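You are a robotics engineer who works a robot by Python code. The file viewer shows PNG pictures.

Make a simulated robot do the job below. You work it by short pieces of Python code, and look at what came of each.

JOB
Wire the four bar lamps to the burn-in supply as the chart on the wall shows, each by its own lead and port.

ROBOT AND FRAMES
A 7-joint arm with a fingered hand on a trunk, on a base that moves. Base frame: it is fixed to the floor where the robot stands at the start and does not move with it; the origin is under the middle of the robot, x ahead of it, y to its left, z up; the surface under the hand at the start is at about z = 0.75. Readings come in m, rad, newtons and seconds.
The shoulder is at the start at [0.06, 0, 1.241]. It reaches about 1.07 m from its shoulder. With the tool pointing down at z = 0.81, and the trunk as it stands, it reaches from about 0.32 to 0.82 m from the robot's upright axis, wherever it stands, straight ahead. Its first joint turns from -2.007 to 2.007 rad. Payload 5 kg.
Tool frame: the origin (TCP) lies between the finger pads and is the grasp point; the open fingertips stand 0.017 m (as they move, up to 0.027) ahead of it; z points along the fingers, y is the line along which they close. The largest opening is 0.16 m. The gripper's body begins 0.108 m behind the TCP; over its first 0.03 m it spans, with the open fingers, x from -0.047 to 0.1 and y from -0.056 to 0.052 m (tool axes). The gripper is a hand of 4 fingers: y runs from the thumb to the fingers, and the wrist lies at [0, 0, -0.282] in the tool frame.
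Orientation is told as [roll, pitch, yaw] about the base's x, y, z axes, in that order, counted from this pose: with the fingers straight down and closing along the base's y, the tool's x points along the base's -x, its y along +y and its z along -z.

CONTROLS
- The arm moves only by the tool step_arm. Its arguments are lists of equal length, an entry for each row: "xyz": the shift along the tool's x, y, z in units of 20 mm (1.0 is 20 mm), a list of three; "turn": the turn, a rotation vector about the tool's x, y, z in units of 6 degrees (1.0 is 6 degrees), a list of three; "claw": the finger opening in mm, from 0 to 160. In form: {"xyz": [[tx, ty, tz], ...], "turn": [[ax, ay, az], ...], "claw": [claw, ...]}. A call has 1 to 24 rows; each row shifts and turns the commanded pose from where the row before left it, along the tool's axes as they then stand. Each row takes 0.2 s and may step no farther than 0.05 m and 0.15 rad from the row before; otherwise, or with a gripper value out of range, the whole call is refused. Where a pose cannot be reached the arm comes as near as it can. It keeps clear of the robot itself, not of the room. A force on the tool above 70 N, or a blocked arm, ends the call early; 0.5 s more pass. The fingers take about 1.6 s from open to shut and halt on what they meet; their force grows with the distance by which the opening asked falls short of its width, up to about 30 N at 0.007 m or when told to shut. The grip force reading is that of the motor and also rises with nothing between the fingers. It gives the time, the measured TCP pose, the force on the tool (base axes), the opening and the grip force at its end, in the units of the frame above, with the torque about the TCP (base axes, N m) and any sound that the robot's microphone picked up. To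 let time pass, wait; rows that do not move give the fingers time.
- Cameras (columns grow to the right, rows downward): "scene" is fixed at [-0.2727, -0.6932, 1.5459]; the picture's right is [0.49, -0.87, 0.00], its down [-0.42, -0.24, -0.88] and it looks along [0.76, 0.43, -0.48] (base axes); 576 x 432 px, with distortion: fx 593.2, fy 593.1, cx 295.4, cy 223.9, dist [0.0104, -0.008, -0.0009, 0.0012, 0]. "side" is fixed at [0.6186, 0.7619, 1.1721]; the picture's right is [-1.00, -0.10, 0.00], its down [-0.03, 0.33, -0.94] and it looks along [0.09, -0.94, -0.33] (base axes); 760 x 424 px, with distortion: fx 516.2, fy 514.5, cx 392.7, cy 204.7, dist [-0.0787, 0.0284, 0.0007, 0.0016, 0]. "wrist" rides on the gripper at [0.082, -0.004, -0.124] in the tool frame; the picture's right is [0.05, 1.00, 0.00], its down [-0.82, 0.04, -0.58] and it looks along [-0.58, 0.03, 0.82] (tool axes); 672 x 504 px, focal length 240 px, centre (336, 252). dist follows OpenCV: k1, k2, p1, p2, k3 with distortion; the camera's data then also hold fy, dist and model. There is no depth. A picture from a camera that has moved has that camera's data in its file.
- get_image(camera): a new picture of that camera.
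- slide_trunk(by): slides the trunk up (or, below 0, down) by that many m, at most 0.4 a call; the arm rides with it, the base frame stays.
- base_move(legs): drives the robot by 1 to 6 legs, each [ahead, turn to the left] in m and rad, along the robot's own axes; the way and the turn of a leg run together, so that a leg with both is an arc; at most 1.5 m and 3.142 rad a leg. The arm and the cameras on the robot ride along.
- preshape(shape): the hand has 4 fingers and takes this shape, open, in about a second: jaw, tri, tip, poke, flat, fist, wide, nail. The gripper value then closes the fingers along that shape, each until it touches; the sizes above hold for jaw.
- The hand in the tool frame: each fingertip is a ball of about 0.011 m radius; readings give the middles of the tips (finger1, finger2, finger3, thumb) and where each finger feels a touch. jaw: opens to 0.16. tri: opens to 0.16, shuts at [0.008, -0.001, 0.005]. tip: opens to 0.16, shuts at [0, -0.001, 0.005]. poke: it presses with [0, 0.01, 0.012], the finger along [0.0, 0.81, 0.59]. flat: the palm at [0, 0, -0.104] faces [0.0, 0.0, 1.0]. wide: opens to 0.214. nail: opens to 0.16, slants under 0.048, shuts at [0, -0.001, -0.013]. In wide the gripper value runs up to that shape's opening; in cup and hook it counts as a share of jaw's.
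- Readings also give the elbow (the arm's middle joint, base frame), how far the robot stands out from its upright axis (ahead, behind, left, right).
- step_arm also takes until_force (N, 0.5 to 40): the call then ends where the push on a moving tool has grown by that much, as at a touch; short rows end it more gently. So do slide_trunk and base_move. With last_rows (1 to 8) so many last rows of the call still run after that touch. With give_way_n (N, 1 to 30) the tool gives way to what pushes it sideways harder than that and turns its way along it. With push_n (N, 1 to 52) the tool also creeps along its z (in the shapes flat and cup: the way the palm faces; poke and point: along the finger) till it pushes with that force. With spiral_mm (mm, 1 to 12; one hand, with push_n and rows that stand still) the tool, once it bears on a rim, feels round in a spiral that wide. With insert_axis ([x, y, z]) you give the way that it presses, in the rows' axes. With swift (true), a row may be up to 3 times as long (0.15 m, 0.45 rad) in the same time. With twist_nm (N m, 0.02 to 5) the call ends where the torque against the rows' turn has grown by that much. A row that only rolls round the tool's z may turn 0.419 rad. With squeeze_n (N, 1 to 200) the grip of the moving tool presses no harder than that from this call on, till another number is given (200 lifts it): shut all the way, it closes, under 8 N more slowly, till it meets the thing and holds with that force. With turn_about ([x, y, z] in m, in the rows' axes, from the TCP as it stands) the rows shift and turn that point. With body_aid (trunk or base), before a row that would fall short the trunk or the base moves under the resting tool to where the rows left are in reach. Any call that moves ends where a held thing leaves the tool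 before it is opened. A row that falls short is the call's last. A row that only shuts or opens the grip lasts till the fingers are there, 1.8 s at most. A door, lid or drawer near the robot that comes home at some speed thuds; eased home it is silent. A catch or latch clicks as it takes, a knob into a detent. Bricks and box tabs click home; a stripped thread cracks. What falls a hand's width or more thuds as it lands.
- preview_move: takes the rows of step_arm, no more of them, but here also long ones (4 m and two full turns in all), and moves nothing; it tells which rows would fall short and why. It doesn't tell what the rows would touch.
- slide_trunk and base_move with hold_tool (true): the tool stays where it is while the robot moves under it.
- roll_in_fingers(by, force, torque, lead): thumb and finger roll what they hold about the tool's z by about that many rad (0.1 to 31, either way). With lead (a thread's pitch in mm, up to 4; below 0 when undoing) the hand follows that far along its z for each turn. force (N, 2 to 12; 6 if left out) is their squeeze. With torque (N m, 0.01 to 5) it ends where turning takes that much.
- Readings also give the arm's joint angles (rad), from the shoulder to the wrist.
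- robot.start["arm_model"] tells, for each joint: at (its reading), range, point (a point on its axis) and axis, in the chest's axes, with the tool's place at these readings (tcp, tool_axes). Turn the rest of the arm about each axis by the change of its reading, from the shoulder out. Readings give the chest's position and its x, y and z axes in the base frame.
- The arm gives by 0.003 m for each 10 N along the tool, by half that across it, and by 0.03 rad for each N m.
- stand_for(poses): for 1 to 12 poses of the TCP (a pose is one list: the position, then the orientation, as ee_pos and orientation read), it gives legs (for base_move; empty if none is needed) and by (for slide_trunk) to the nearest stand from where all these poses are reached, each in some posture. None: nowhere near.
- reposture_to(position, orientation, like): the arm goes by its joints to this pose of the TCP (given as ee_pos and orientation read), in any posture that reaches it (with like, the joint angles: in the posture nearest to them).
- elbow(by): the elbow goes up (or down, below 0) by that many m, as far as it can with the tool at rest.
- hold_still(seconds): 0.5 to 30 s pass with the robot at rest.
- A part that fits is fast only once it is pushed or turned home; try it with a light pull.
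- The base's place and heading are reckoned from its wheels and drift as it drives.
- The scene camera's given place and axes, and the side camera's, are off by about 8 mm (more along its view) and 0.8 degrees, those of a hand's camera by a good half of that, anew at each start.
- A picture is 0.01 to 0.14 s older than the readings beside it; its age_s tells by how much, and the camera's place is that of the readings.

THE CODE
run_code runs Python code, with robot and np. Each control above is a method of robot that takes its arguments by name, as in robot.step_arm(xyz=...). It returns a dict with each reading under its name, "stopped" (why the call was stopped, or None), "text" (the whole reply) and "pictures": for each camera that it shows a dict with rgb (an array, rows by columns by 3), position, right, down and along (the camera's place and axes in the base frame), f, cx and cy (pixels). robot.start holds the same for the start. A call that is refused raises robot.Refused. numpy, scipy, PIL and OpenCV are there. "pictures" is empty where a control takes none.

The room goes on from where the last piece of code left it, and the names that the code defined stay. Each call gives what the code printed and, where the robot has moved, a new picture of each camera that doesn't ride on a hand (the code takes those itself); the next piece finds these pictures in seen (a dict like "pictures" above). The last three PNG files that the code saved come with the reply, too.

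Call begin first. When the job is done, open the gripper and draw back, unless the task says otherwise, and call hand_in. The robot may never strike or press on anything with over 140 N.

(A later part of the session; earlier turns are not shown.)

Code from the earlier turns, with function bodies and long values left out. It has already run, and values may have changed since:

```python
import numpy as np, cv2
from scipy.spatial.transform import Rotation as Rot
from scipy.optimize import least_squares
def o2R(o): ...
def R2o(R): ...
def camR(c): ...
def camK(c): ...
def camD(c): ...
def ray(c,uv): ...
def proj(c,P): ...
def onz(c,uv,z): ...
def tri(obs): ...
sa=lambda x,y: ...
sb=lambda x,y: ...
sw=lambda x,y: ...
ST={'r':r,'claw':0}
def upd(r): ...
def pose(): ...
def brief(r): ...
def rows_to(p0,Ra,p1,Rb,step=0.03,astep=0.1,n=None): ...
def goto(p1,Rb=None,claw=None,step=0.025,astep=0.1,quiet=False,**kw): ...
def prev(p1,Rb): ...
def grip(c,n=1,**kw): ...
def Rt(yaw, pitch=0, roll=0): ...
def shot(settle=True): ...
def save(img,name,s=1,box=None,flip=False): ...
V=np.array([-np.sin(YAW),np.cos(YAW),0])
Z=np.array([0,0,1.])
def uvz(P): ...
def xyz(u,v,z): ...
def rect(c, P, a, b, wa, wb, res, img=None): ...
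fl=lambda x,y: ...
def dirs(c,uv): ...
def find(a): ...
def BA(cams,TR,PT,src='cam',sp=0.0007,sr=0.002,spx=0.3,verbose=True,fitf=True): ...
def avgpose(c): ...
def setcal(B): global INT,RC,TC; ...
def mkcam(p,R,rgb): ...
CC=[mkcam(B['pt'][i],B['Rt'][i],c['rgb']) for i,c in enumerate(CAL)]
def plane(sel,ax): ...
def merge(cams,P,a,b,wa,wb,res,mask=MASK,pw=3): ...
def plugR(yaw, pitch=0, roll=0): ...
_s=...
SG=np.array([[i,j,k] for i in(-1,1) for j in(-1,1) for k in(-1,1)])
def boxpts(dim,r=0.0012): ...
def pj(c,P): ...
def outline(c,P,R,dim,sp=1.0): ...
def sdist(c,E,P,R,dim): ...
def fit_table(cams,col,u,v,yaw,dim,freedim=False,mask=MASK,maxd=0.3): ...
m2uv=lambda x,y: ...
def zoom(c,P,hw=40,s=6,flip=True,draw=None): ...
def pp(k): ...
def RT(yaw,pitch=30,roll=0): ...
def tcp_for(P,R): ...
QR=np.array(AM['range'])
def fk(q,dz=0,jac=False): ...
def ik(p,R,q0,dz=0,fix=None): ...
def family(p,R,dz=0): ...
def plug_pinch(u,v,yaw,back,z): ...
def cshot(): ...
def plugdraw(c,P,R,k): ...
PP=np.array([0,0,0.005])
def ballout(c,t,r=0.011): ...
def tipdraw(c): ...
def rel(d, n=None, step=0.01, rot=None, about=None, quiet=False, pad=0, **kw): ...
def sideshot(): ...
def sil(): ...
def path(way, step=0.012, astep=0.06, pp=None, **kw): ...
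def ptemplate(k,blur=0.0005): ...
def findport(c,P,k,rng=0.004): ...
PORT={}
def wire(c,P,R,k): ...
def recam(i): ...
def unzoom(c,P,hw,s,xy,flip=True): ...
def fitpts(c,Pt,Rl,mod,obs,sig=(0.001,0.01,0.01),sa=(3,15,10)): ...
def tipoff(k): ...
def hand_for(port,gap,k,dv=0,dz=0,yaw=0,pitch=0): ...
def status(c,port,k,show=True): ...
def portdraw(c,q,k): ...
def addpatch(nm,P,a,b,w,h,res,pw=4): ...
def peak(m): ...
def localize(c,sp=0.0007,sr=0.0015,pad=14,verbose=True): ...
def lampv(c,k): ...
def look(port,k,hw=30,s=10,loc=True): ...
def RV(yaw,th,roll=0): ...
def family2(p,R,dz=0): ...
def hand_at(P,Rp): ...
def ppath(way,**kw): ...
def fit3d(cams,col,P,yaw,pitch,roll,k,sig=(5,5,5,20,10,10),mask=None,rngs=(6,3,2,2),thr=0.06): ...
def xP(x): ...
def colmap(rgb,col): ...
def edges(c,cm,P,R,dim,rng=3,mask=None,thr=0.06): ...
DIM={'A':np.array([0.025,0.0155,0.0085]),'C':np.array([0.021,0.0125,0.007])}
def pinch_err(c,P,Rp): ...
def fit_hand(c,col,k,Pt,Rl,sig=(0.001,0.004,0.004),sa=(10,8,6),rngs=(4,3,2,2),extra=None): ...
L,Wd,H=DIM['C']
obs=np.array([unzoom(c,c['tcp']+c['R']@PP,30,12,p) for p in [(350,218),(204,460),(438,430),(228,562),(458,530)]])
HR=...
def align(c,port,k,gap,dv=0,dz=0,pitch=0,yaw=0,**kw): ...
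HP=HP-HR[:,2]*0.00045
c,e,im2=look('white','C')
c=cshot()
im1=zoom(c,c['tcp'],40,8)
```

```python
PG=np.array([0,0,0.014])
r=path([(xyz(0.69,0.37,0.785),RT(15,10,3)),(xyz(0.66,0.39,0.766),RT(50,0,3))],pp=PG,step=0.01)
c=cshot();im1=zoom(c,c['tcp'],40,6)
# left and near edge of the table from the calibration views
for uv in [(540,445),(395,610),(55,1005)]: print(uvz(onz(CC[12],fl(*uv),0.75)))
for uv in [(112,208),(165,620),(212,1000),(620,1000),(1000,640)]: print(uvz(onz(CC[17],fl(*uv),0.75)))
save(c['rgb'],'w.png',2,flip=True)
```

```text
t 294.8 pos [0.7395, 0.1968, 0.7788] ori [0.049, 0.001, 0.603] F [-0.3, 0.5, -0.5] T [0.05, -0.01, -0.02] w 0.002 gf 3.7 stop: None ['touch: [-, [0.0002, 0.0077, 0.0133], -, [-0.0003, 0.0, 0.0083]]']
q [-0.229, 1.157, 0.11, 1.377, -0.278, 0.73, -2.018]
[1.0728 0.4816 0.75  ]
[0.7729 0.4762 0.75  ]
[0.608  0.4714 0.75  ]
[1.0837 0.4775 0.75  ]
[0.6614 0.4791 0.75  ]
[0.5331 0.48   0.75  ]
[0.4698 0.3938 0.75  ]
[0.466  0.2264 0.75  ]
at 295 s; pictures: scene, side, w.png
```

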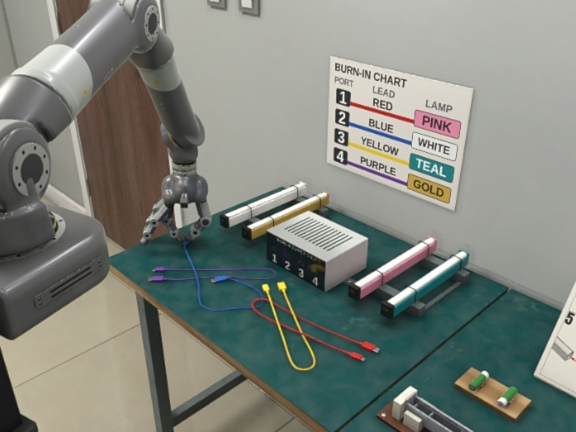

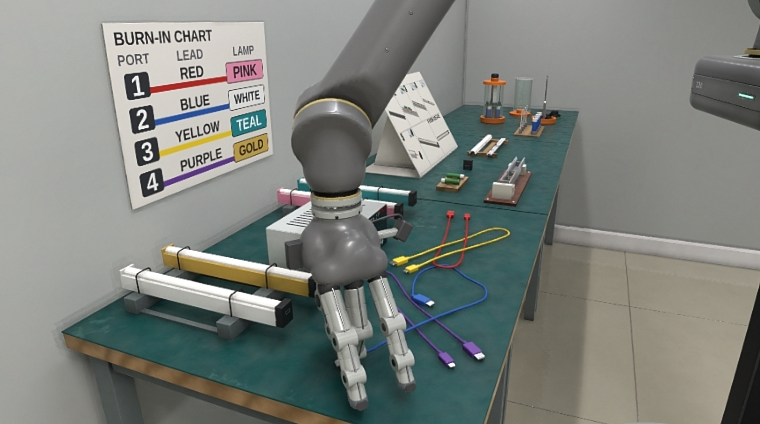

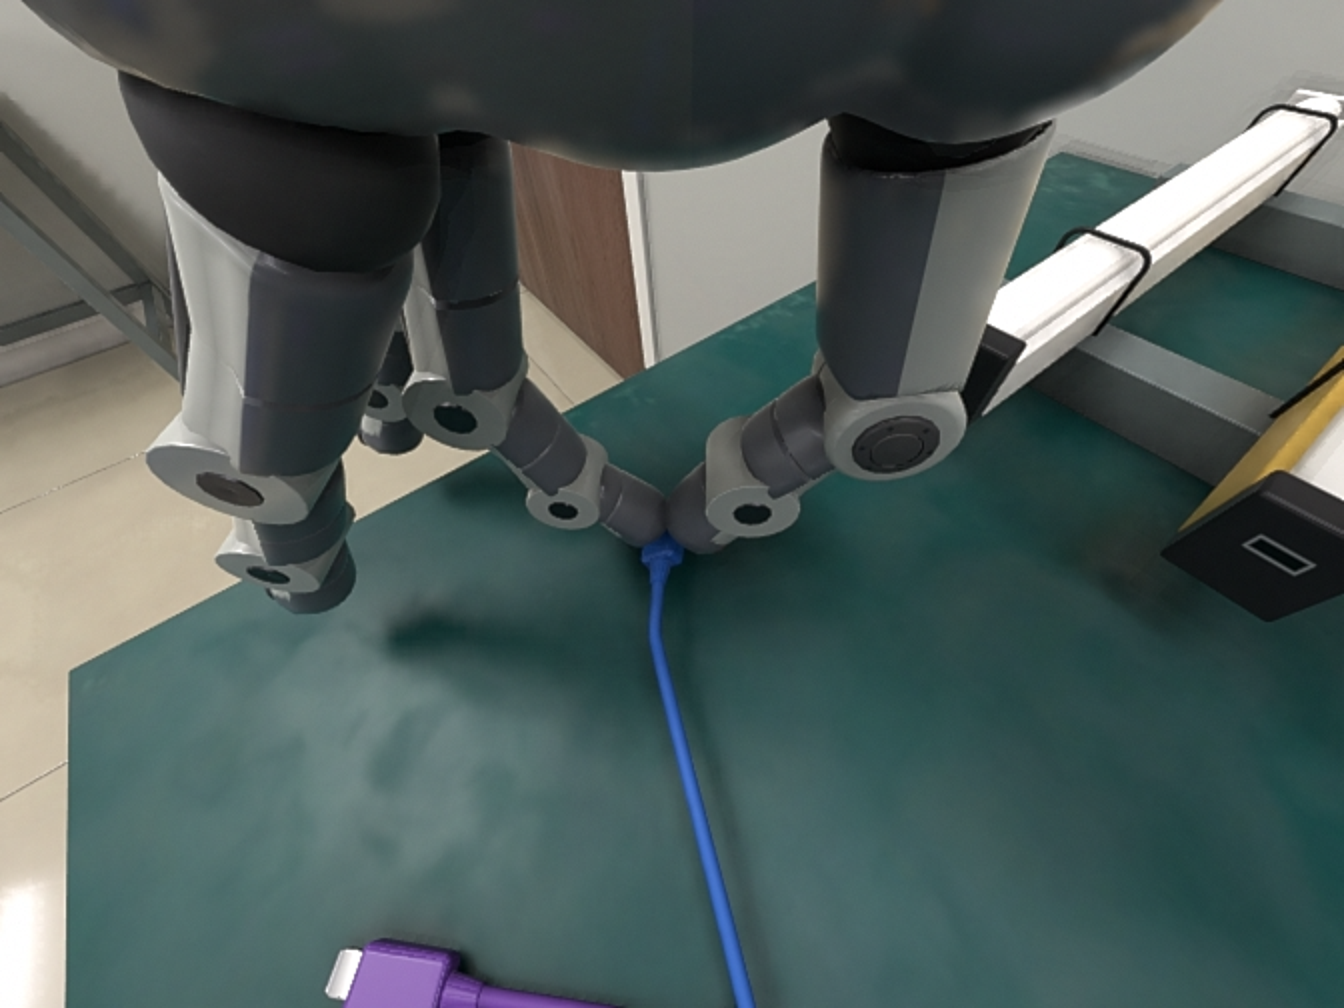

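```python
r=path([(xyz(0.66,0.45,0.764),RT(85,0,3)),(xyz(0.645,0.508,0.760),RT(95,0,3))],pp=PG,step=0.012,astep=0.08)
c=cshot();im1=zoom(c,c['tcp'],60,5)
if not r['stopped']:
    r=rel([0,0,-0.008],n=2)
r=grip(30,n=3,squeeze_n=200)
r=rel([0,0,0.04],n=3)
c=cshot();im2=zoom(c,c['tcp']-Z*0.05,60,5)
save(np.hstack([im1,im2]),'a.png');save(c['rgb'],'w.png',2,flip=True)
```

```text
t 298.7 pos [0.7593, 0.3152, 0.7738] ori [0.059, 0.005, 1.384] F [0.2, -0.9, -1.1] T [0.02, -0.03, 0.02] w 0.0 gf 3.6 stop: None ['touch: [-, [0.0005, 0.0071, 0.014], -, [0.0004, 0.0001, 0.0098]]']
q [-0.356, 1.335, 0.225, 0.991, -0.524, 1.035, -2.658]
t 299.9 pos [0.7576, 0.3169, 0.766] ori [0.057, 0.003, 1.384] F [0.0, -0.5, -0.9] T [0.03, 0.0, 0.01] w 0.0 gf 3.6 stop: None ['touch: [-, [0.0007, 0.0073, 0.0137], -, [0.0002, -0.0002, 0.0091]]']
t 302.5 pos [0.7584, 0.316, 0.806] ori [0.056, 0.004, 1.383] F [0.2, -0.9, -0.2] T [0.0, 0.02, 0.0] w 0.0293 gf 0.1 stop: None []
at 303 s; pictures: scene, side, a.png, w.png
```

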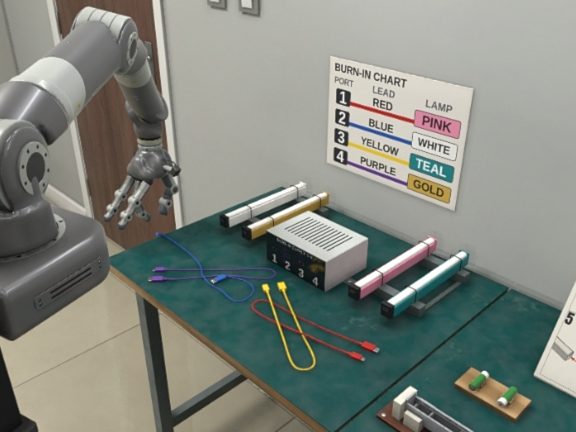

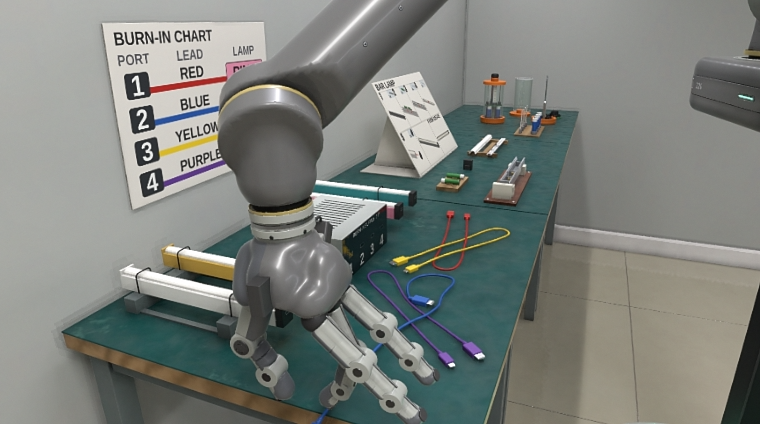

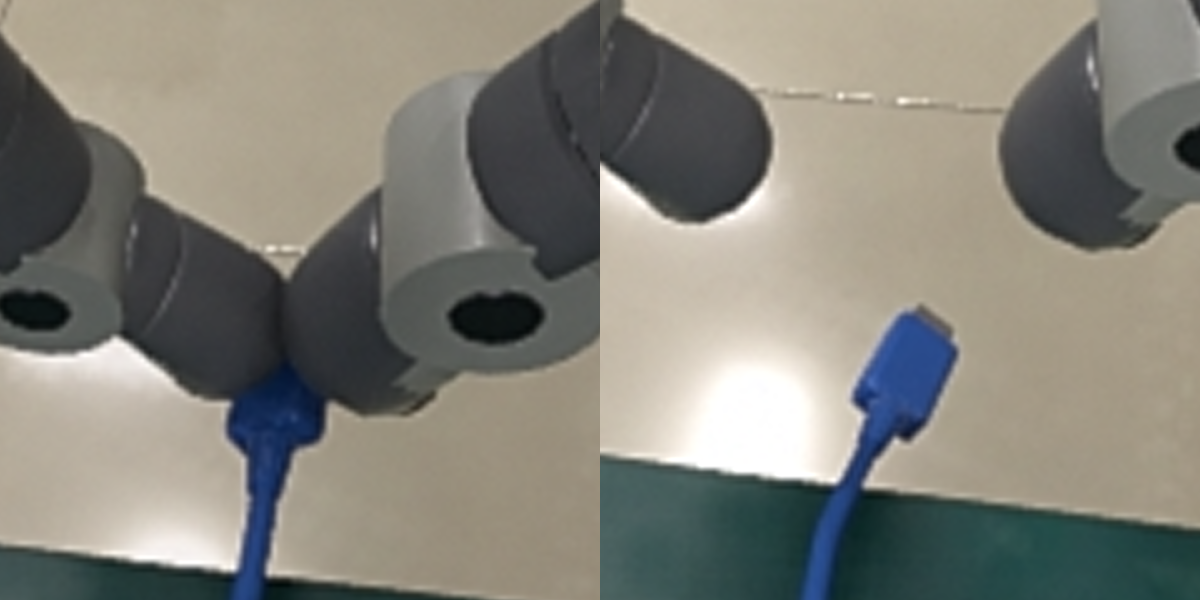

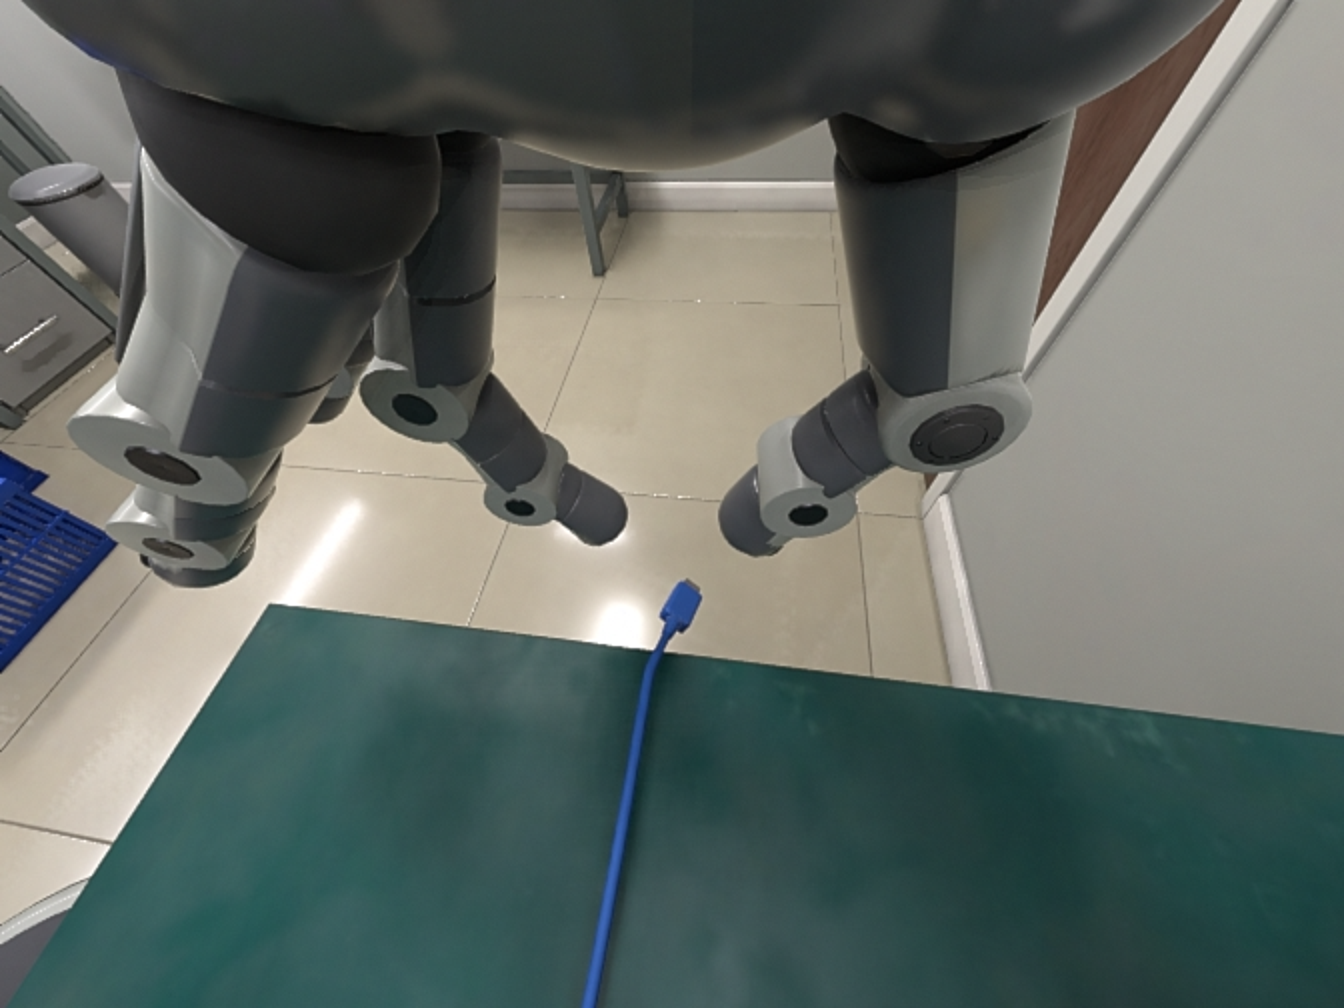

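```python
grip(90)
Pq=xyz(0.655,0.507,0.75);VS=[]
for yaw,th,dz in ((75,0,0.03),(75,35,0.035),(35,15,0.04),(105,10,0.04)):
    R=RT(yaw,th);r=goto(Pq+Z*dz-R@PP,R,quiet=True);VS.append(cshot());print(r['joint angles'])
save(np.hstack([zoom(cc,Pq,45,5) for cc in VS]),'a.png')
```

```text
[-0.384, 1.285, 0.157, 1.056, -0.452, 0.949, -2.29]
[0.101, 1.239, 0.55, 1.597, -0.309, 0.014, -2.306]
[-0.583, 1.131, -0.145, 1.422, 0.138, 0.396, -1.682]
[-0.234, 1.236, 0.302, 1.187, -0.405, 0.796, -2.861]
at 314 s; pictures: scene, side, a.png
```

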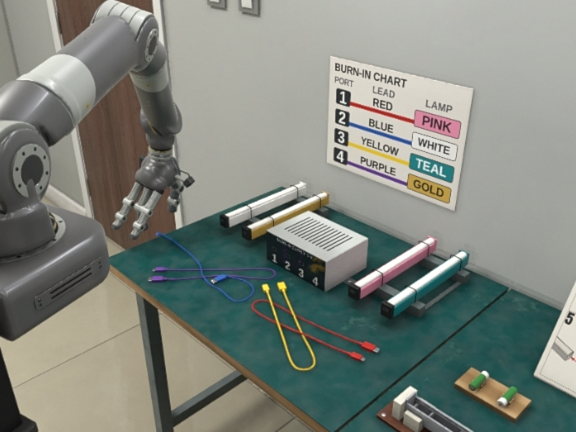

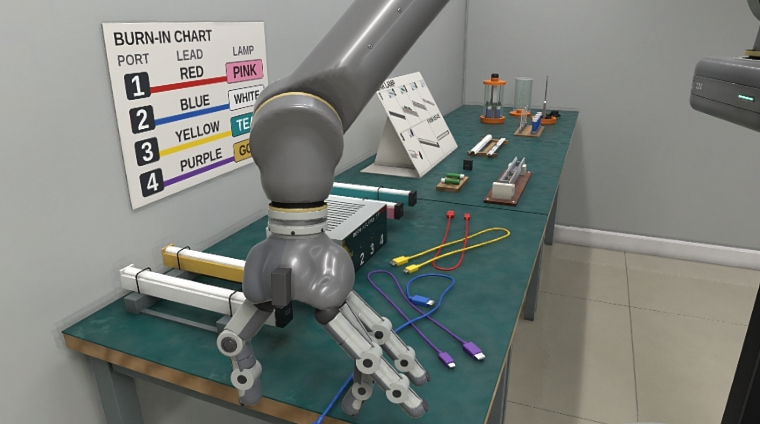

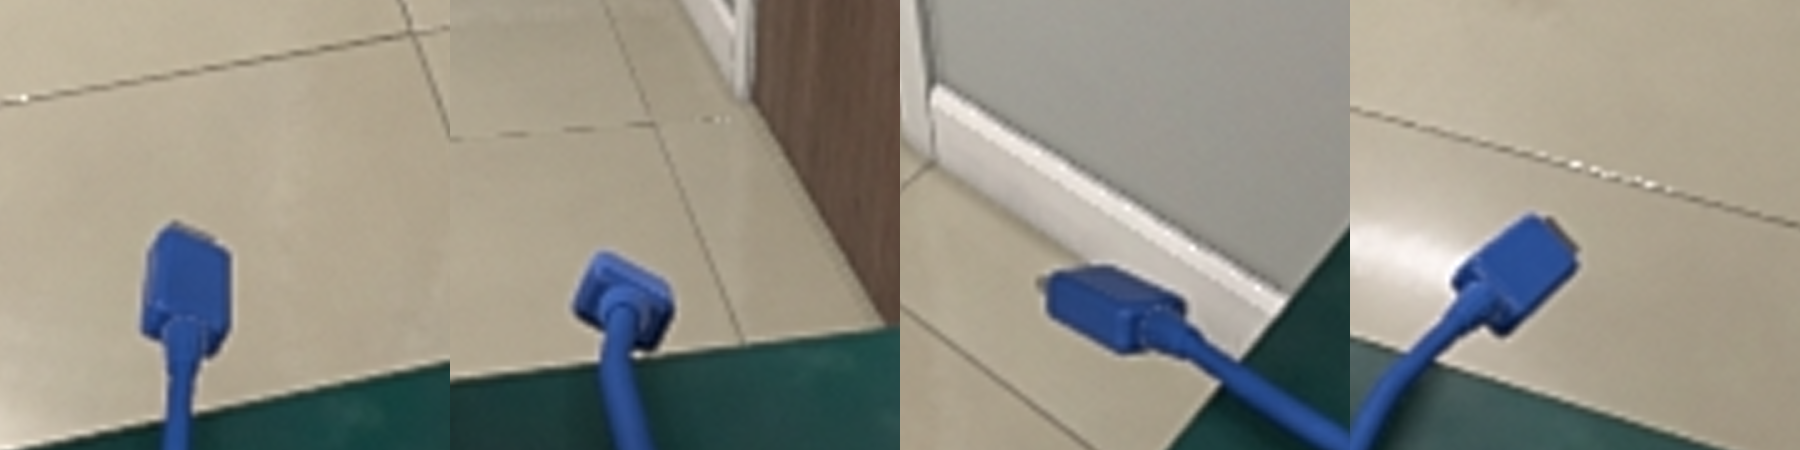

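```python
Pi,e=tri([(cc,unzoom(cc,Pq,45,5,p)) for cc,p in zip(VS,[(188,288),(175,297),(215,308),(168,273)])]);print(uvz(Pi),e)
x=fit3d(VS,'blu',Pi,73,-25,25,'C',sig=(5,5,5,30,30,30),rngs=(4,3,2,2))
save(np.hstack([zoom(cc,xP(x)[0],25,9,draw=wire(cc,*xP(x),'C')) for cc in VS]),'a.png')
```

```text
[0.6473 0.5021 0.7416] [array([0.8, 0.1]), array([-0.4, -1. ]), array([-0.8,  0.1]), array([-0.2,  1. ])]
blu C [647.5 502.4 741.1  80.1 -25.5  27.7] [63, 41, 61, 60] med 0.32
at 314 s; pictures: a.png
```

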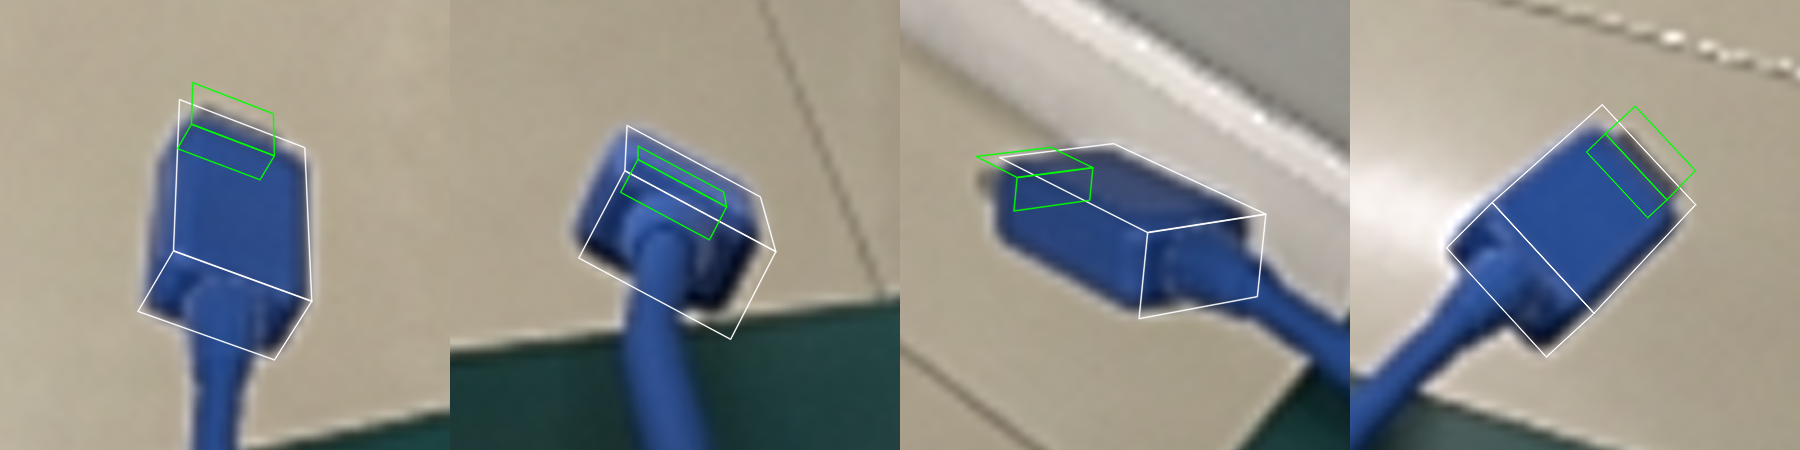

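```python
def boxpts(dim,r=0.0015): return ((SG*(np.array(dim)/2-r))[:,None]+_s[None]*r).reshape(-1,3)
def fit3d(cams,col,P,yaw,pitch,roll,k,sig=(5,5,5,30,30,30),mask=None,rngs=(4,3,2,2),thr=0.06,spx=0.7):
    n=len(cams);x0=np.r_[uvz(P)*1000,yaw,pitch,roll,np.zeros(2*n)];x=x0.copy();cms=[colmap(c['rgb'],col) for c in cams]
    g=lambda x:(xyz(*(x[:3]/1000)),plugR(*x[3:6]),DIM[k])
    cs=lambda x:[dict(c,cx=c['cx']+x[6+2*i],cy=c['cy']+x[7+2*i]) for i,c in enumerate(cams)]
    for rng in rngs:
        Es=[edges(c,cm,*g(x),rng,mask,thr) for c,cm in zip(cs(x),cms)]
        f=lambda x:np.concatenate([sdist(c,E,*g(x)) for c,E in zip(cs(x),Es) if len(E)>10]+[(x-x0)/np.r_[sig,[spx]*(2*n)]*0.7])
        s=least_squares(lambda d:f(x+d),np.zeros(len(x)),loss='soft_l1',f_scale=0.4);x=x+s.x
    print(col,k,x[:6].round(1),'px shifts',x[6:].round(1),[len(E) for E in Es],'med',np.median(np.abs(s.fun)).round(2));return x[:6]
x=fit3d(VS,'blu',*[xP(x)[0]],*x[3:],'C')
save(np.hstack([zoom(cc,xP(x)[0],25,9,draw=wire(cc,*xP(x),'C')) for cc in VS]),'a.png')
def chain(nm,pts,n=4):
    out=[]
    for a,b in zip(pts[:-1],pts[1:]):
        for t in np.linspace(0,1,n): out.append((nm,np.array(a)*(1-t)+np.array(b)*t))
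    return out
def handmodel(w=0.014,spare='both'):
    d=(w-0.016)/2;S=[]
    S+=chain('thumb',[(0,-0.0210-d,0.004,0.0125),(0,-0.034-d*.85,-0.019,0.0145),(0,-0.0625-d*.5,-0.0565,0.017),(0,-0.04,-0.11,0.017)])
    S+=chain('f2',[(0,0.0182+d,0.0062,0.0105),(0,0.040+d*.85,-0.013,0.0125),(0,0.056+d*.5,-0.054,0.013),(0,0.04,-0.105,0.013)])
    S+=[('tnail',np.array((sx*0.0065,-0.025-d,0.0185,0.001))) for sx in(-1,1)]+[('fnail',np.array((sx*0.0055,0.017+d,0.0175,0.001))) for sx in(-1,1)]
    for sx,nm in((1,'f1'),(-1,'f3')):
        if spare in('both','open'): S+=chain(nm+'open',[(sx*.03,0.124,-0.015,0.0115),(sx*.03,0.104,-0.034,0.0125),(sx*.03,0.078,-0.068,0.013),(sx*.03,0.04,-0.105,0.013)])
        if spare in('both','in'): S+=chain(nm+'in',[(sx*.03,0.094,0.004,0.0115),(sx*.03,0.085,-0.022,0.0125),(sx*.03,0.068,-0.062,0.013),(sx*.03,0.04,-0.105,0.013)])+[(nm+'in',np.array((sx*.03+q*0.005,0.102,0.015,0.001))) for q in(-1,1)]
    S+=[('palm',np.array((a,b,-0.132,0.032))) for a in(-0.018,0.018) for b in(-0.025,0.022)]+[('wrist',np.array((0,0,z,0.048))) for z in(-0.17,-0.22,-0.28)]+[('cam',np.array((0.092,-0.004,-0.135,0.022)))]
    return S
OB={'table':((0.467,1.09),(-2,0.4795),(0.722,0.75)),'supply':((0.758,0.90),(-0.004,0.1925),(0.75,0.8342))}
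for k in('white','gold','pink','teal'): v=uvz(PORT[k])[1];OB[k]=((0.758,1.03),(v-0.013,v+0.013),(0.778,0.808))
def clear(p,R,w=0.014,spare='both',top=6,ob=None):
    res={}
    for nm,s in handmodel(w,spare):
        q=uvz(p+R@s[:3])
        for k,b in (ob or OB).items():
            b=np.array(b);d=np.maximum(b[:,0]-q,q-b[:,1]);dd=np.linalg.norm(np.maximum(d,0))+min(d.max(),0)-s[3]
            res[nm+'/'+k]=min(res.get(nm+'/'+k,9),dd)
    return [(k,round(v*1000,1)) for k,v in sorted(res.items(),key=lambda t:t[1])[:top]]
def Rrel(th,rev=False,dyaw=0): return Rt(dyaw+180,-th) if rev else Rt(dyaw,th)
P,Rp=xP(x)
for th in (10,20,30,40):
    R=Rp@Rrel(th);p1=P-Rp[:,0]*0.004-R@PP;print(th,clear(p1,R,0.024,top=4))
R=Rp@Rrel(20);p1=P-Rp[:,0]*0.004-R@PP;print(prev(p1,R))
```

```text
blu C [647.1 501.9 742.   78.  -27.2  24.2] px shifts [-1.1 -0.2  0.3  0.3  0.9  0.  -0.2 -0.9] [63, 50, 61, 62] med 0.13
10 [('thumb/table', np.float64(-5.4)), ('tnail/table', np.float64(-1.0)), ('f2/table', np.float64(16.5)), ('fnail/table', np.float64(18.7))]
20 [('thumb/table', np.float64(-8.9)), ('tnail/table', np.float64(1.1)), ('f2/table', np.float64(16.7)), ('fnail/table', np.float64(20.6))]
30 [('thumb/table', np.float64(-11.7)), ('tnail/table', np.float64(3.5)), ('f2/table', np.float64(16.9)), ('fnail/table', np.float64(22.7))]
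40 [('thumb/table', np.float64(-12.4)), ('tnail/table', np.float64(6.1)), ('f2/table', np.float64(17.1)), ('f1in/table', np.float64(24.8))]
would fall short: row 11, 12 (row 11: the arm is stretched; short by 0.004 m and 0.07 rad; the last pose is in reach with the trunk moved by -0.1 m; with body_aid the robot looks for a place from which the rows are in reach)
fingertips at the last pose, as now bent (base frame): [[0.657, 0.353, 0.814], [0.716, 0.339, 0.764], [0.691, 0.402, 0.805], [0.798, 0.273, 0.726]]
at 314 s; pictures: scene, side, a.png
```

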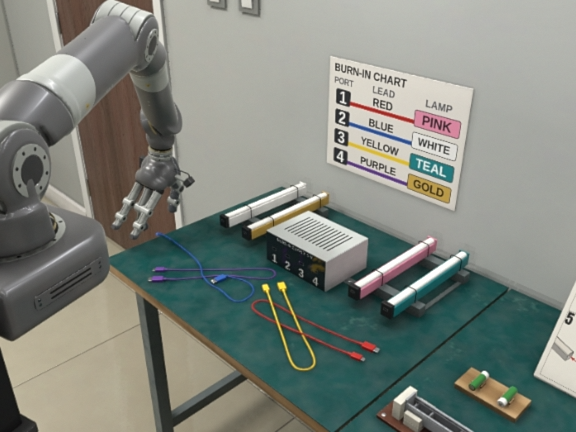

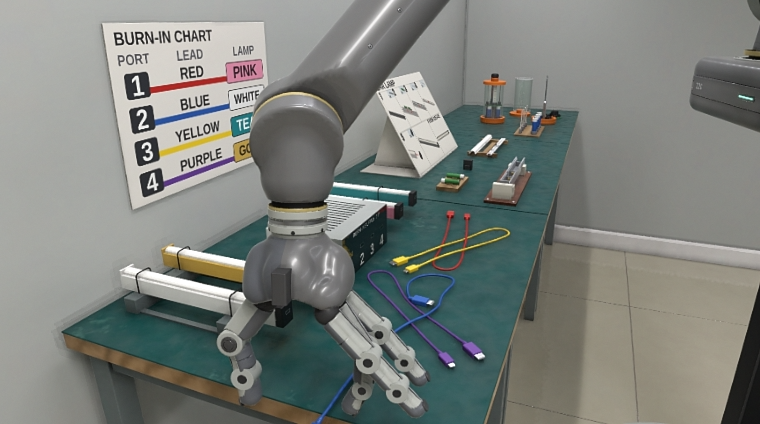

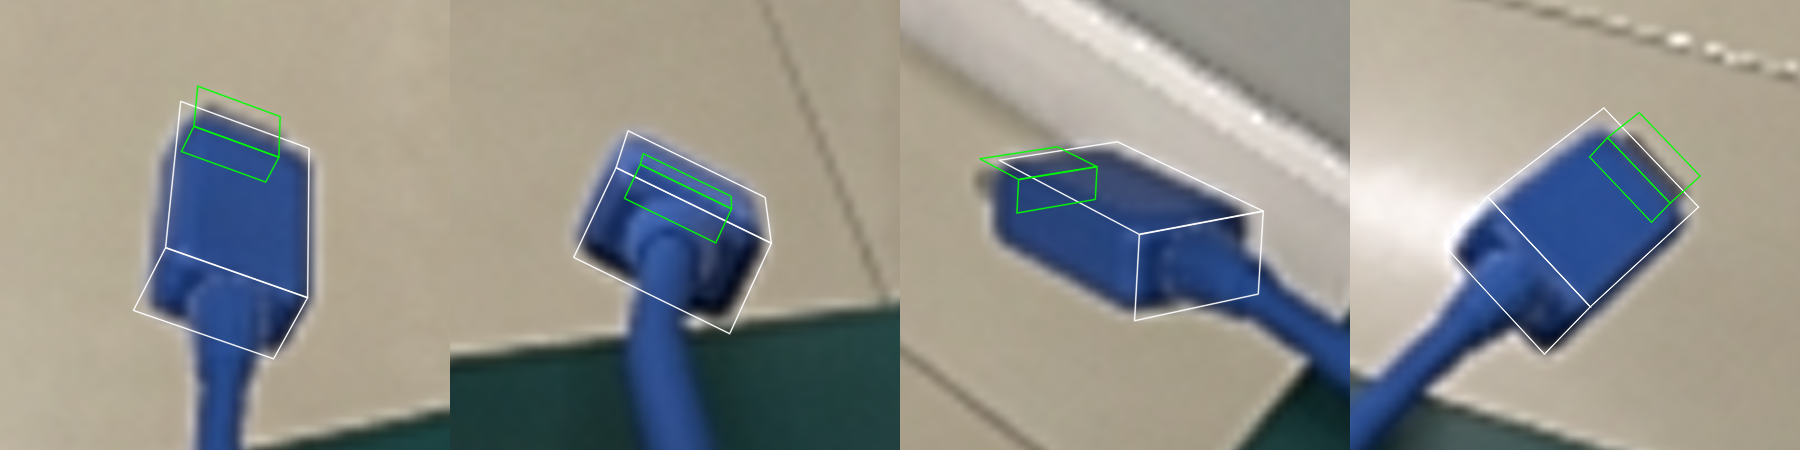

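```python
def clear(p,R,w=0.014,spare='both',top=6,ob=None):
    res={}
    for nm,s in handmodel(w,spare):
        q=uvz(p+R@s[:3])
        for k,b in (ob or OB).items():
            b=np.array(b);d=np.maximum(b[:,0]-q,q-b[:,1]);dd=np.linalg.norm(np.maximum(d,0))+min(d.max(),0)-s[3]
            res[nm+'/'+k]=min(res.get(nm+'/'+k,9),dd)
    return [(k,round(float(v)*1000,1)) for k,v in sorted(res.items(),key=lambda t:t[1])[:top]]
r=rel([0,0,0.03],n=2,quiet=True)
r=upd(robot.slide_trunk(by=-0.12,hold_tool=True));brief(r)
Rg=plugR(81,-27,20)
for th in (0,10):
    R=Rg@Rrel(th);p1=P+Rp[:,0]*0.005-R@PP;print(th,clear(p1,R,0.022,top=3),prev(p1,R)[:150])
```

```text
t 317.3 pos [0.7651, 0.312, 0.8236] ori [0.0, -0.172, 1.56] F [0.7, -0.6, 0.0] T [-0.02, -0.02, -0.03] w 0.0897 gf 0.0 stop: None []
0 [('tnail/table', 6.7), ('thumb/table', 7.4), ('f2/table', 22.2)] would fall short: row 8, 9, 10, 11, 12 (row 8: joint 7 at its end (1 is at the shoulder); short by 0.004 m and 0.035 rad; no clear posture reaches the
10 [('thumb/table', 6.3), ('tnail/table', 8.6), ('f2/table', 22.4)] would fall short: row 10, 11, 12 (row 10: joint 7 at its end (1 is at the shoulder); short by 0.004 m and 0.035 rad; no clear posture reaches the last
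at 317 s; pictures: scene, side
```

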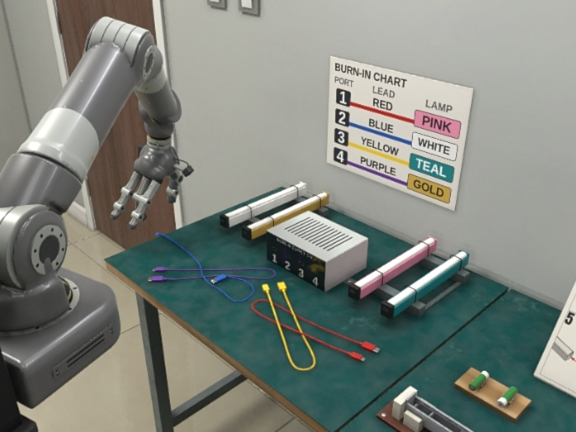

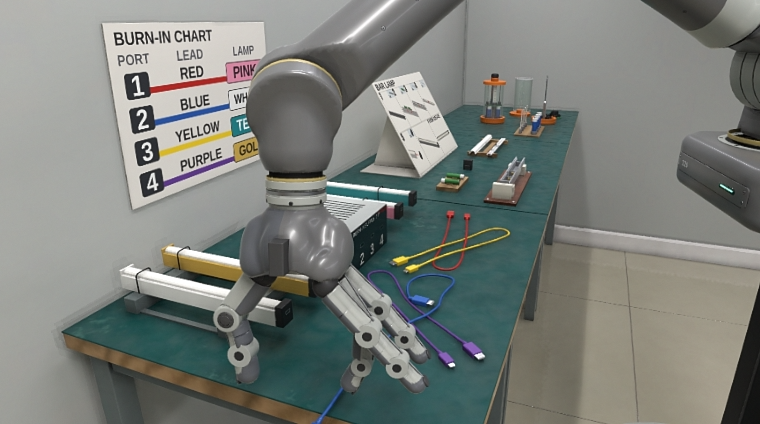

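```python
for yaw,roll,th,fwd in ((81,20,27,0.005),(81,14,27,0.004),(81,14,35,0.004),(83,12,27,0.003)):
    Rg=plugR(yaw,-27,roll);R=Rg@Rrel(th);p1=P+Rp[:,0]*fwd-R@PP;print(yaw,roll,th,clear(p1,R,0.022,top=2),prev(p1,R)[:170])
    for q in family(p1,R):
        if ((q>QR[:,0])&(q<QR[:,1])).all() and abs(q[2])<0.6: print('   ',q.round(2))
```

```text
81 20 27 [('thumb/table', -0.5), ('tnail/table', 12.6)] every row is in reach
fingertips at the last pose, as now bent (base frame): [[0.652, 0.351, 0.798], [0.717, 0.343, 0.755], [0.685, 0.402, 0.797], [0.806, 0.282, 0.724]]
    [-0.57  1.35 -0.5   0.82  0.29  1.58 -2.93]
    [-0.57  1.35 -0.5   0.82 -1.92 -1.58  1.15]
    [-0.37  1.3   0.    0.82 -0.17  1.46 -2.71]
    [-0.37  1.3   0.    0.82 -2.47 -1.46  1.28]
    [-0.18  1.35  0.5   0.82 -0.69  1.46 -2.51]
81 14 27 [('thumb/table', 1.8), ('tnail/table', 12.0)] every row is in reach
fingertips at the last pose, as now bent (base frame): [[0.646, 0.347, 0.787], [0.714, 0.34, 0.75], [0.676, 0.399, 0.787], [0.809, 0.283, 0.729]]
    [-0.63  1.29 -0.5   0.94  0.3   1.43 -2.92]
    [-0.63  1.29 -0.5   0.94 -2.03 -1.43  1.04]
    [-0.4   1.23  0.    0.94 -0.18  1.31 -2.66]
    [-0.4   1.23  0.    0.94 -2.59 -1.31  1.21]
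    [-0.18  1.29  0.5   0.95 -0.72  1.33 -2.43]
81 14 35 [('thumb/table', -1.2), ('f1in/table', 11.5)] every row is in reach
fingertips at the last pose, as now bent (base frame): [[0.643, 0.345, 0.783], [0.715, 0.34, 0.751], [0.675, 0.396, 0.791], [0.809, 0.283, 0.729]]
    [-0.64  1.2  -0.5   1.14 -1.94 -1.24  0.82]
    [-0.37  1.14  0.    1.14  0.03  1.07 -2.71]
    [-0.37  1.14  0.    1.14 -2.54 -1.07  1.01]
    [-0.1   1.2   0.5   1.14 -0.56  1.07 -2.39]
83 12 27 [('thumb/table', 3.6), ('f1in/table', 6.7)] every row is in reach
fingertips at the last pose, as now bent (base frame): [[0.642, 0.341, 0.784], [0.712, 0.337, 0.749], [0.67, 0.394, 0.783], [0.81, 0.285, 0.731]]
    [-0.64  1.27 -0.5   0.98  0.29  1.39 -2.94]
    [-0.64  1.27 -0.5   0.98 -2.07 -1.39  0.99]
    [-0.41  1.21  0.    0.98 -0.19  1.27 -2.68]
    [-0.41  1.21  0.    0.98 -2.63 -1.27  1.17]
    [-0.18  1.27  0.5   0.98 -0.75  1.3  -2.44]
at 317 s; pictures: scene, side
```

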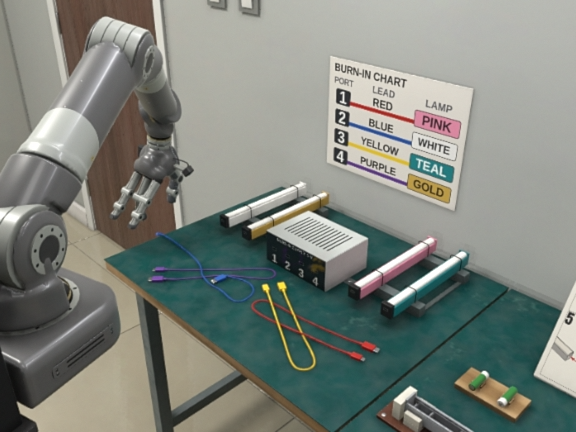

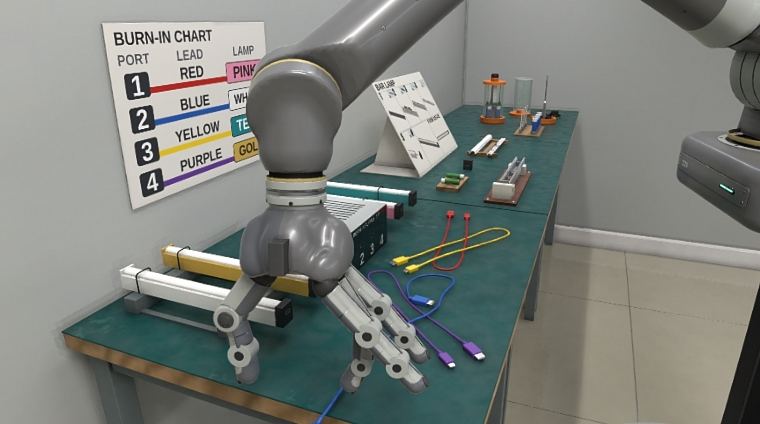

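```python
grip(24)
Rg=plugR(82,-27,15);R=Rg@Rrel(26);Pg=P+Rp[:,0]*0.005
r=goto(Pg-R[:,2]*0.05-R@PP,R,quiet=True)
r=goto(Pg-R[:,2]*0.02-R@PP,R,step=0.01)
def refit_pos(c,col,k,P,Rp):
    # keeps the attitude and range, shifts the plug across the line of sight
    cm=colmap(c['rgb'],col);x=np.zeros(2);g=lambda x:P+(x[0]*c['right']+x[1]*c['down'])/1000
    for rng in (6,3,2):
        E=edges(c,cm,g(x),Rp,DIM[k],rng);x=x+least_squares(lambda d:sdist(c,E,g(x+d),Rp,DIM[k]),np.zeros(2),loss='soft_l1',f_scale=0.4).x
    print('shift',x.round(2),len(E));return g(x)
c=cshot();P2=refit_pos(c,'blu','C',P,Rp);e=pinch_err(c,P2,Rp);print(e*1000)
im1=zoom(c,P2,50,6,draw=wire(c,P2,Rp,'C')+tipdraw(c))
r=rel(Rp@(np.array([0.005,0,0])-e),n=8,until_force=3)
c=cshot();P2=refit_pos(c,'blu','C',P,Rp);e=pinch_err(c,P2,Rp);print(e*1000)
save(np.hstack([im1,zoom(c,P2,50,6,draw=wire(c,P2,Rp,'C')+tipdraw(c))]),'a.png')
```

```text
t 322.0 pos [0.7657, 0.3105, 0.763] ori [0.232, 0.036, 1.044] F [0.5, 0.3, -0.3] T [-0.01, 0.01, -0.01] w 0.0234 gf 0.1 stop: None []
shift [-0.66  0.01] 68
[-2.8367  2.1826 17.396 ]
t 324.4 pos [0.7628, 0.3153, 0.7451] ori [0.233, 0.035, 1.047] F [-0.2, 0.2, 0.4] T [-0.03, 0.0, -0.01] w 0.0234 gf 0.1 stop: None []
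shift [0.91 1.02] 74
[ 7.1214 -0.6157  0.9493]
at 325 s; pictures: scene, side, a.png
```

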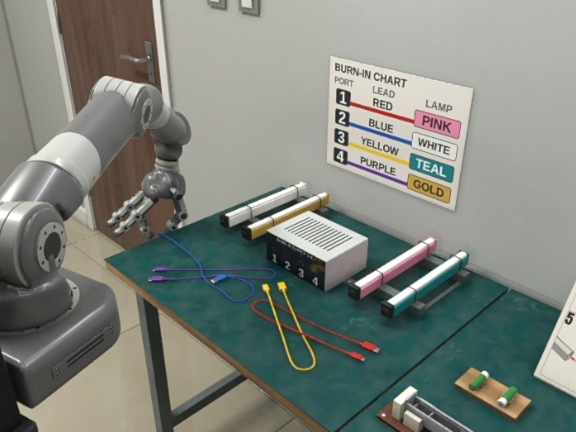

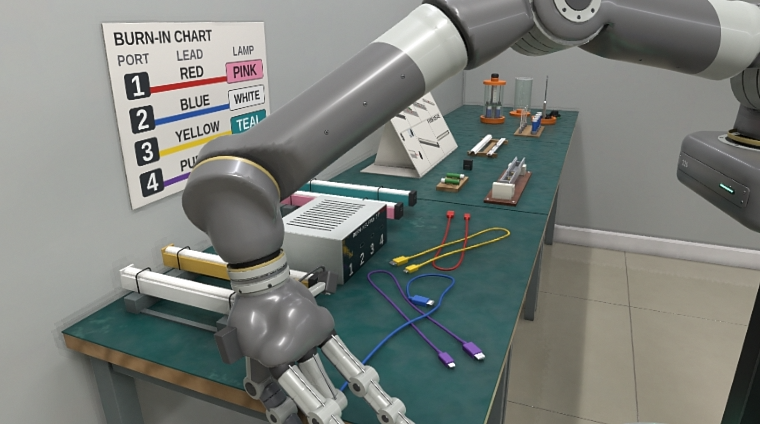

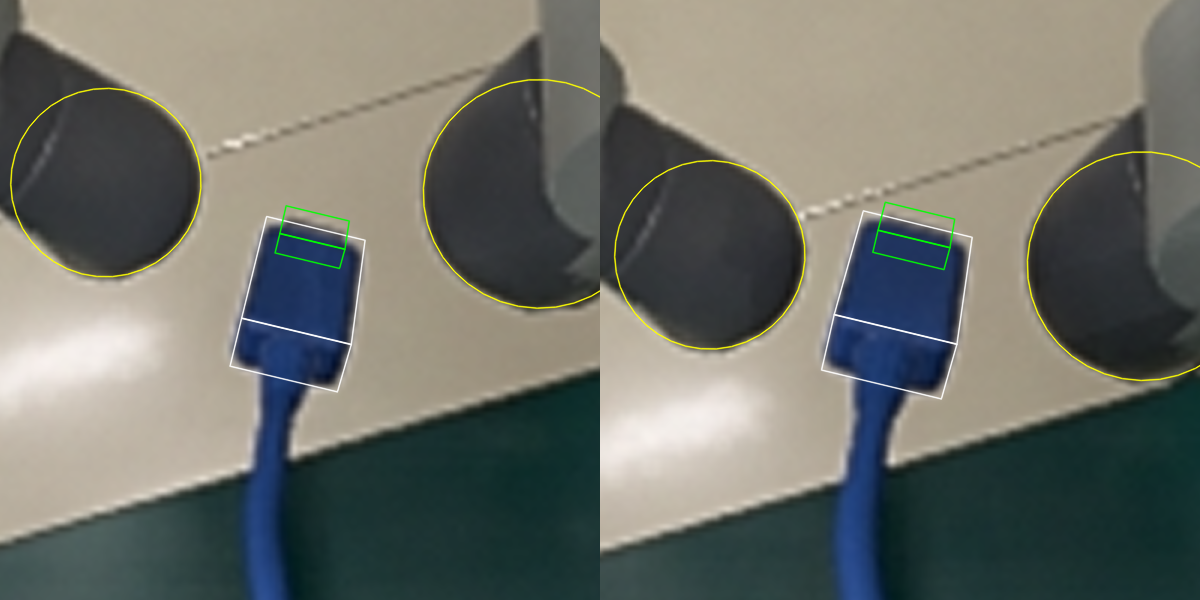

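```python
r=rel(Rp@np.array([-0.0025,0,-0.001]),n=2,quiet=True)
r=grip(0,n=3,squeeze_n=8);brief(r)
c=cshot();im1=zoom(c,c['tcp'],40,6)
r=path([(xyz(0.635,0.522,0.750),plugR(90,-20,0)@Rrel(26)),(xyz(0.60,0.526,0.748),plugR(100,-20,-22)@Rrel(26))],pp=PP,step=0.008,astep=0.06)
c=cshot();im2=zoom(c,c['tcp'],40,6)
r=path([(xyz(0.60,0.524,0.740),plugR(96,-28,-8)@Rrel(26))],pp=PP,step=0.008,astep=0.06)
r=grip(40,n=3,squeeze_n=200)
c=cshot();im3=zoom(c,c['tcp'],40,6)
save(np.hstack([im1,im2,im3]),'a.png')
```

```text
t 327.2 pos [0.7616, 0.3126, 0.7451] ori [0.233, 0.035, 1.047] F [-0.1, -0.1, -0.1] T [0.01, -0.01, 0.05] w 0.0098 gf 8.2 stop: None ['mean force: [0.05, 0.09, 0.3]', 'touch: [-, [0.0007, 0.0065, 0.0058], -, [-0.0001, -0.0064, 0.0045]]']
t 331.1 pos [0.7207, 0.3593, 0.767] ori [-0.33, -0.102, 1.586] F [12.3, 28.1, 22.9] T [-0.11, 1.74, -1.98] w 0.0099 gf 8.1 stop: None ['touch: [[0.0382, 0.0943, -0.0064], [0.0012, 0.0068, 0.0062], -, [-0.0004, -0.0064, 0.0031]]']
q [-0.571, 0.892, 0.045, 1.637, -0.539, 0.358, -2.231]
t 333.0 pos [0.7239, 0.3484, 0.7461] ori [-0.133, 0.026, 1.431] F [22.1, 37.1, 19.5] T [0.09, 1.42, -3.07] w 0.01 gf 8.1 stop: None ['touch: [[0.037, 0.0961, 0.0104], [0.0009, 0.0072, 0.0066], -, [-0.0011, -0.0058, 0.0035]]']
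q [-0.538, 1.023, 0.082, 1.372, -0.487, 0.794, -2.421]
at 336 s; pictures: scene, side, a.png
```

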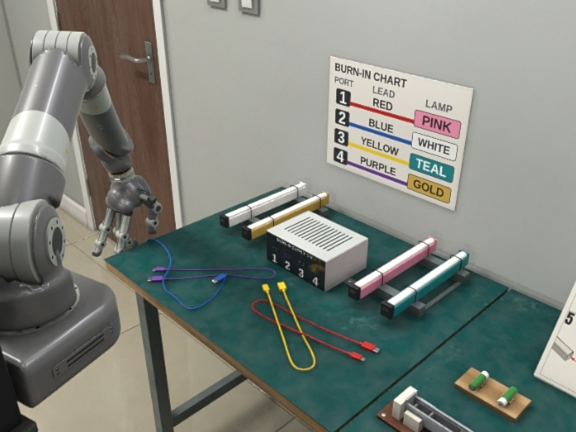

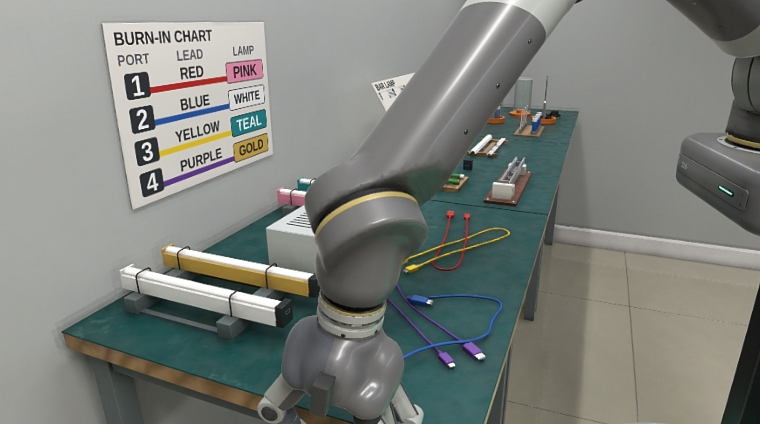

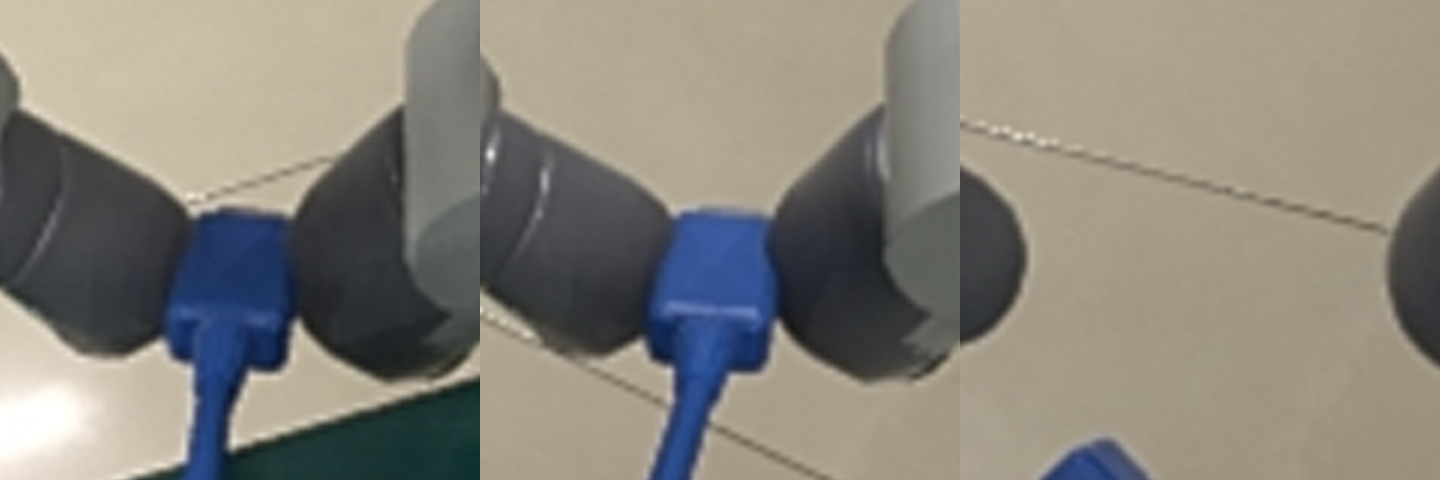

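```python
brief(ST['r'])
r=rel(V*0.015+Z*0.005,n=2)
r=rel(Z*0.05,n=4)
def path(way,step=0.012,astep=0.06,pp=None,w=None,spare=None,margin=0.002,guard=6,go=True,**kw):
    pp=PP if pp is None else pp
    w=ST['r']['grip_width'] if w is None else w
    if spare is None: spare='both' if ST['r']['gripper_force']>1 else 'open'
    p0,Ra=pose();P0=p0+Ra@pp;X=[];T=[];pc,Rc=p0,Ra;worst=('',99,0);c0=clear(p0,Ra,w,spare,1)[0][1]
    for P1,Rb in way:
        rv=Rot.from_matrix(Ra.T@Rb).as_rotvec();n=max(1,int(np.ceil(max(np.linalg.norm(P1-P0)/step,np.linalg.norm(rv)/astep))))
        for i in range(1,n+1):
            Ri=Ra@Rot.from_rotvec(rv*i/n).as_matrix();pi=P0+(P1-P0)*i/n-Ri@pp
            a,b=rows_to(pc,Rc,pi,Ri,n=1);X+=a;T+=b;pc,Rc=pi,Ri
            k,v=clear(pi,Ri,w,spare,1)[0]
            if v<worst[1]: worst=(k,v,len(X))
        P0,Ra=P1,Rb
    print('rows',len(X),'least clearance',worst)
    if worst[1]<min(margin*1000,c0-0.5): raise RuntimeError('path too close: %s'%(worst,))
    if not go: return
    if guard: kw['until_force']=guard
    for i in range(0,len(X),24):
        r=upd(robot.step_arm(xyz=X[i:i+24],turn=T[i:i+24],claw=[ST['claw']]*len(X[i:i+24]),**kw))
        if r['stopped']: brief(r);raise RuntimeError('stopped')
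    brief(r);print('q',r['joint angles']);return r
grip(90)
c=cshot();save(c['rgb'],'w.png',2,flip=True)
```

```text
t 335.6 pos [0.7322, 0.347, 0.7406] ori [-0.173, 0.02, 1.419] F [36.7, 36.1, 6.8] T [0.29, 0.31, -3.32] w 0.0392 gf 0.1 stop: None ['mean force: [36.92, 36.94, 6.42]', 'touch: [[0.0369, 0.1121, -0.0001], -, -, -]']
t 336.4 pos [0.7272, 0.3526, 0.7383] ori [-0.191, 0.027, 1.443] F [20.2, 21.4, -3.6] T [0.34, -0.73, -2.37] w 0.0392 gf 0.0 stop: None ['touch: [[0.0367, 0.1264, -0.0097], -, -, -]']
t 337.7 pos [0.7202, 0.3418, 0.7866] ori [-0.165, 0.051, 1.512] F [-0.1, -1.0, 0.3] T [0.03, 0.02, 0.04] w 0.0392 gf 0.0 stop: None []
at 339 s; pictures: scene, side, w.png
```

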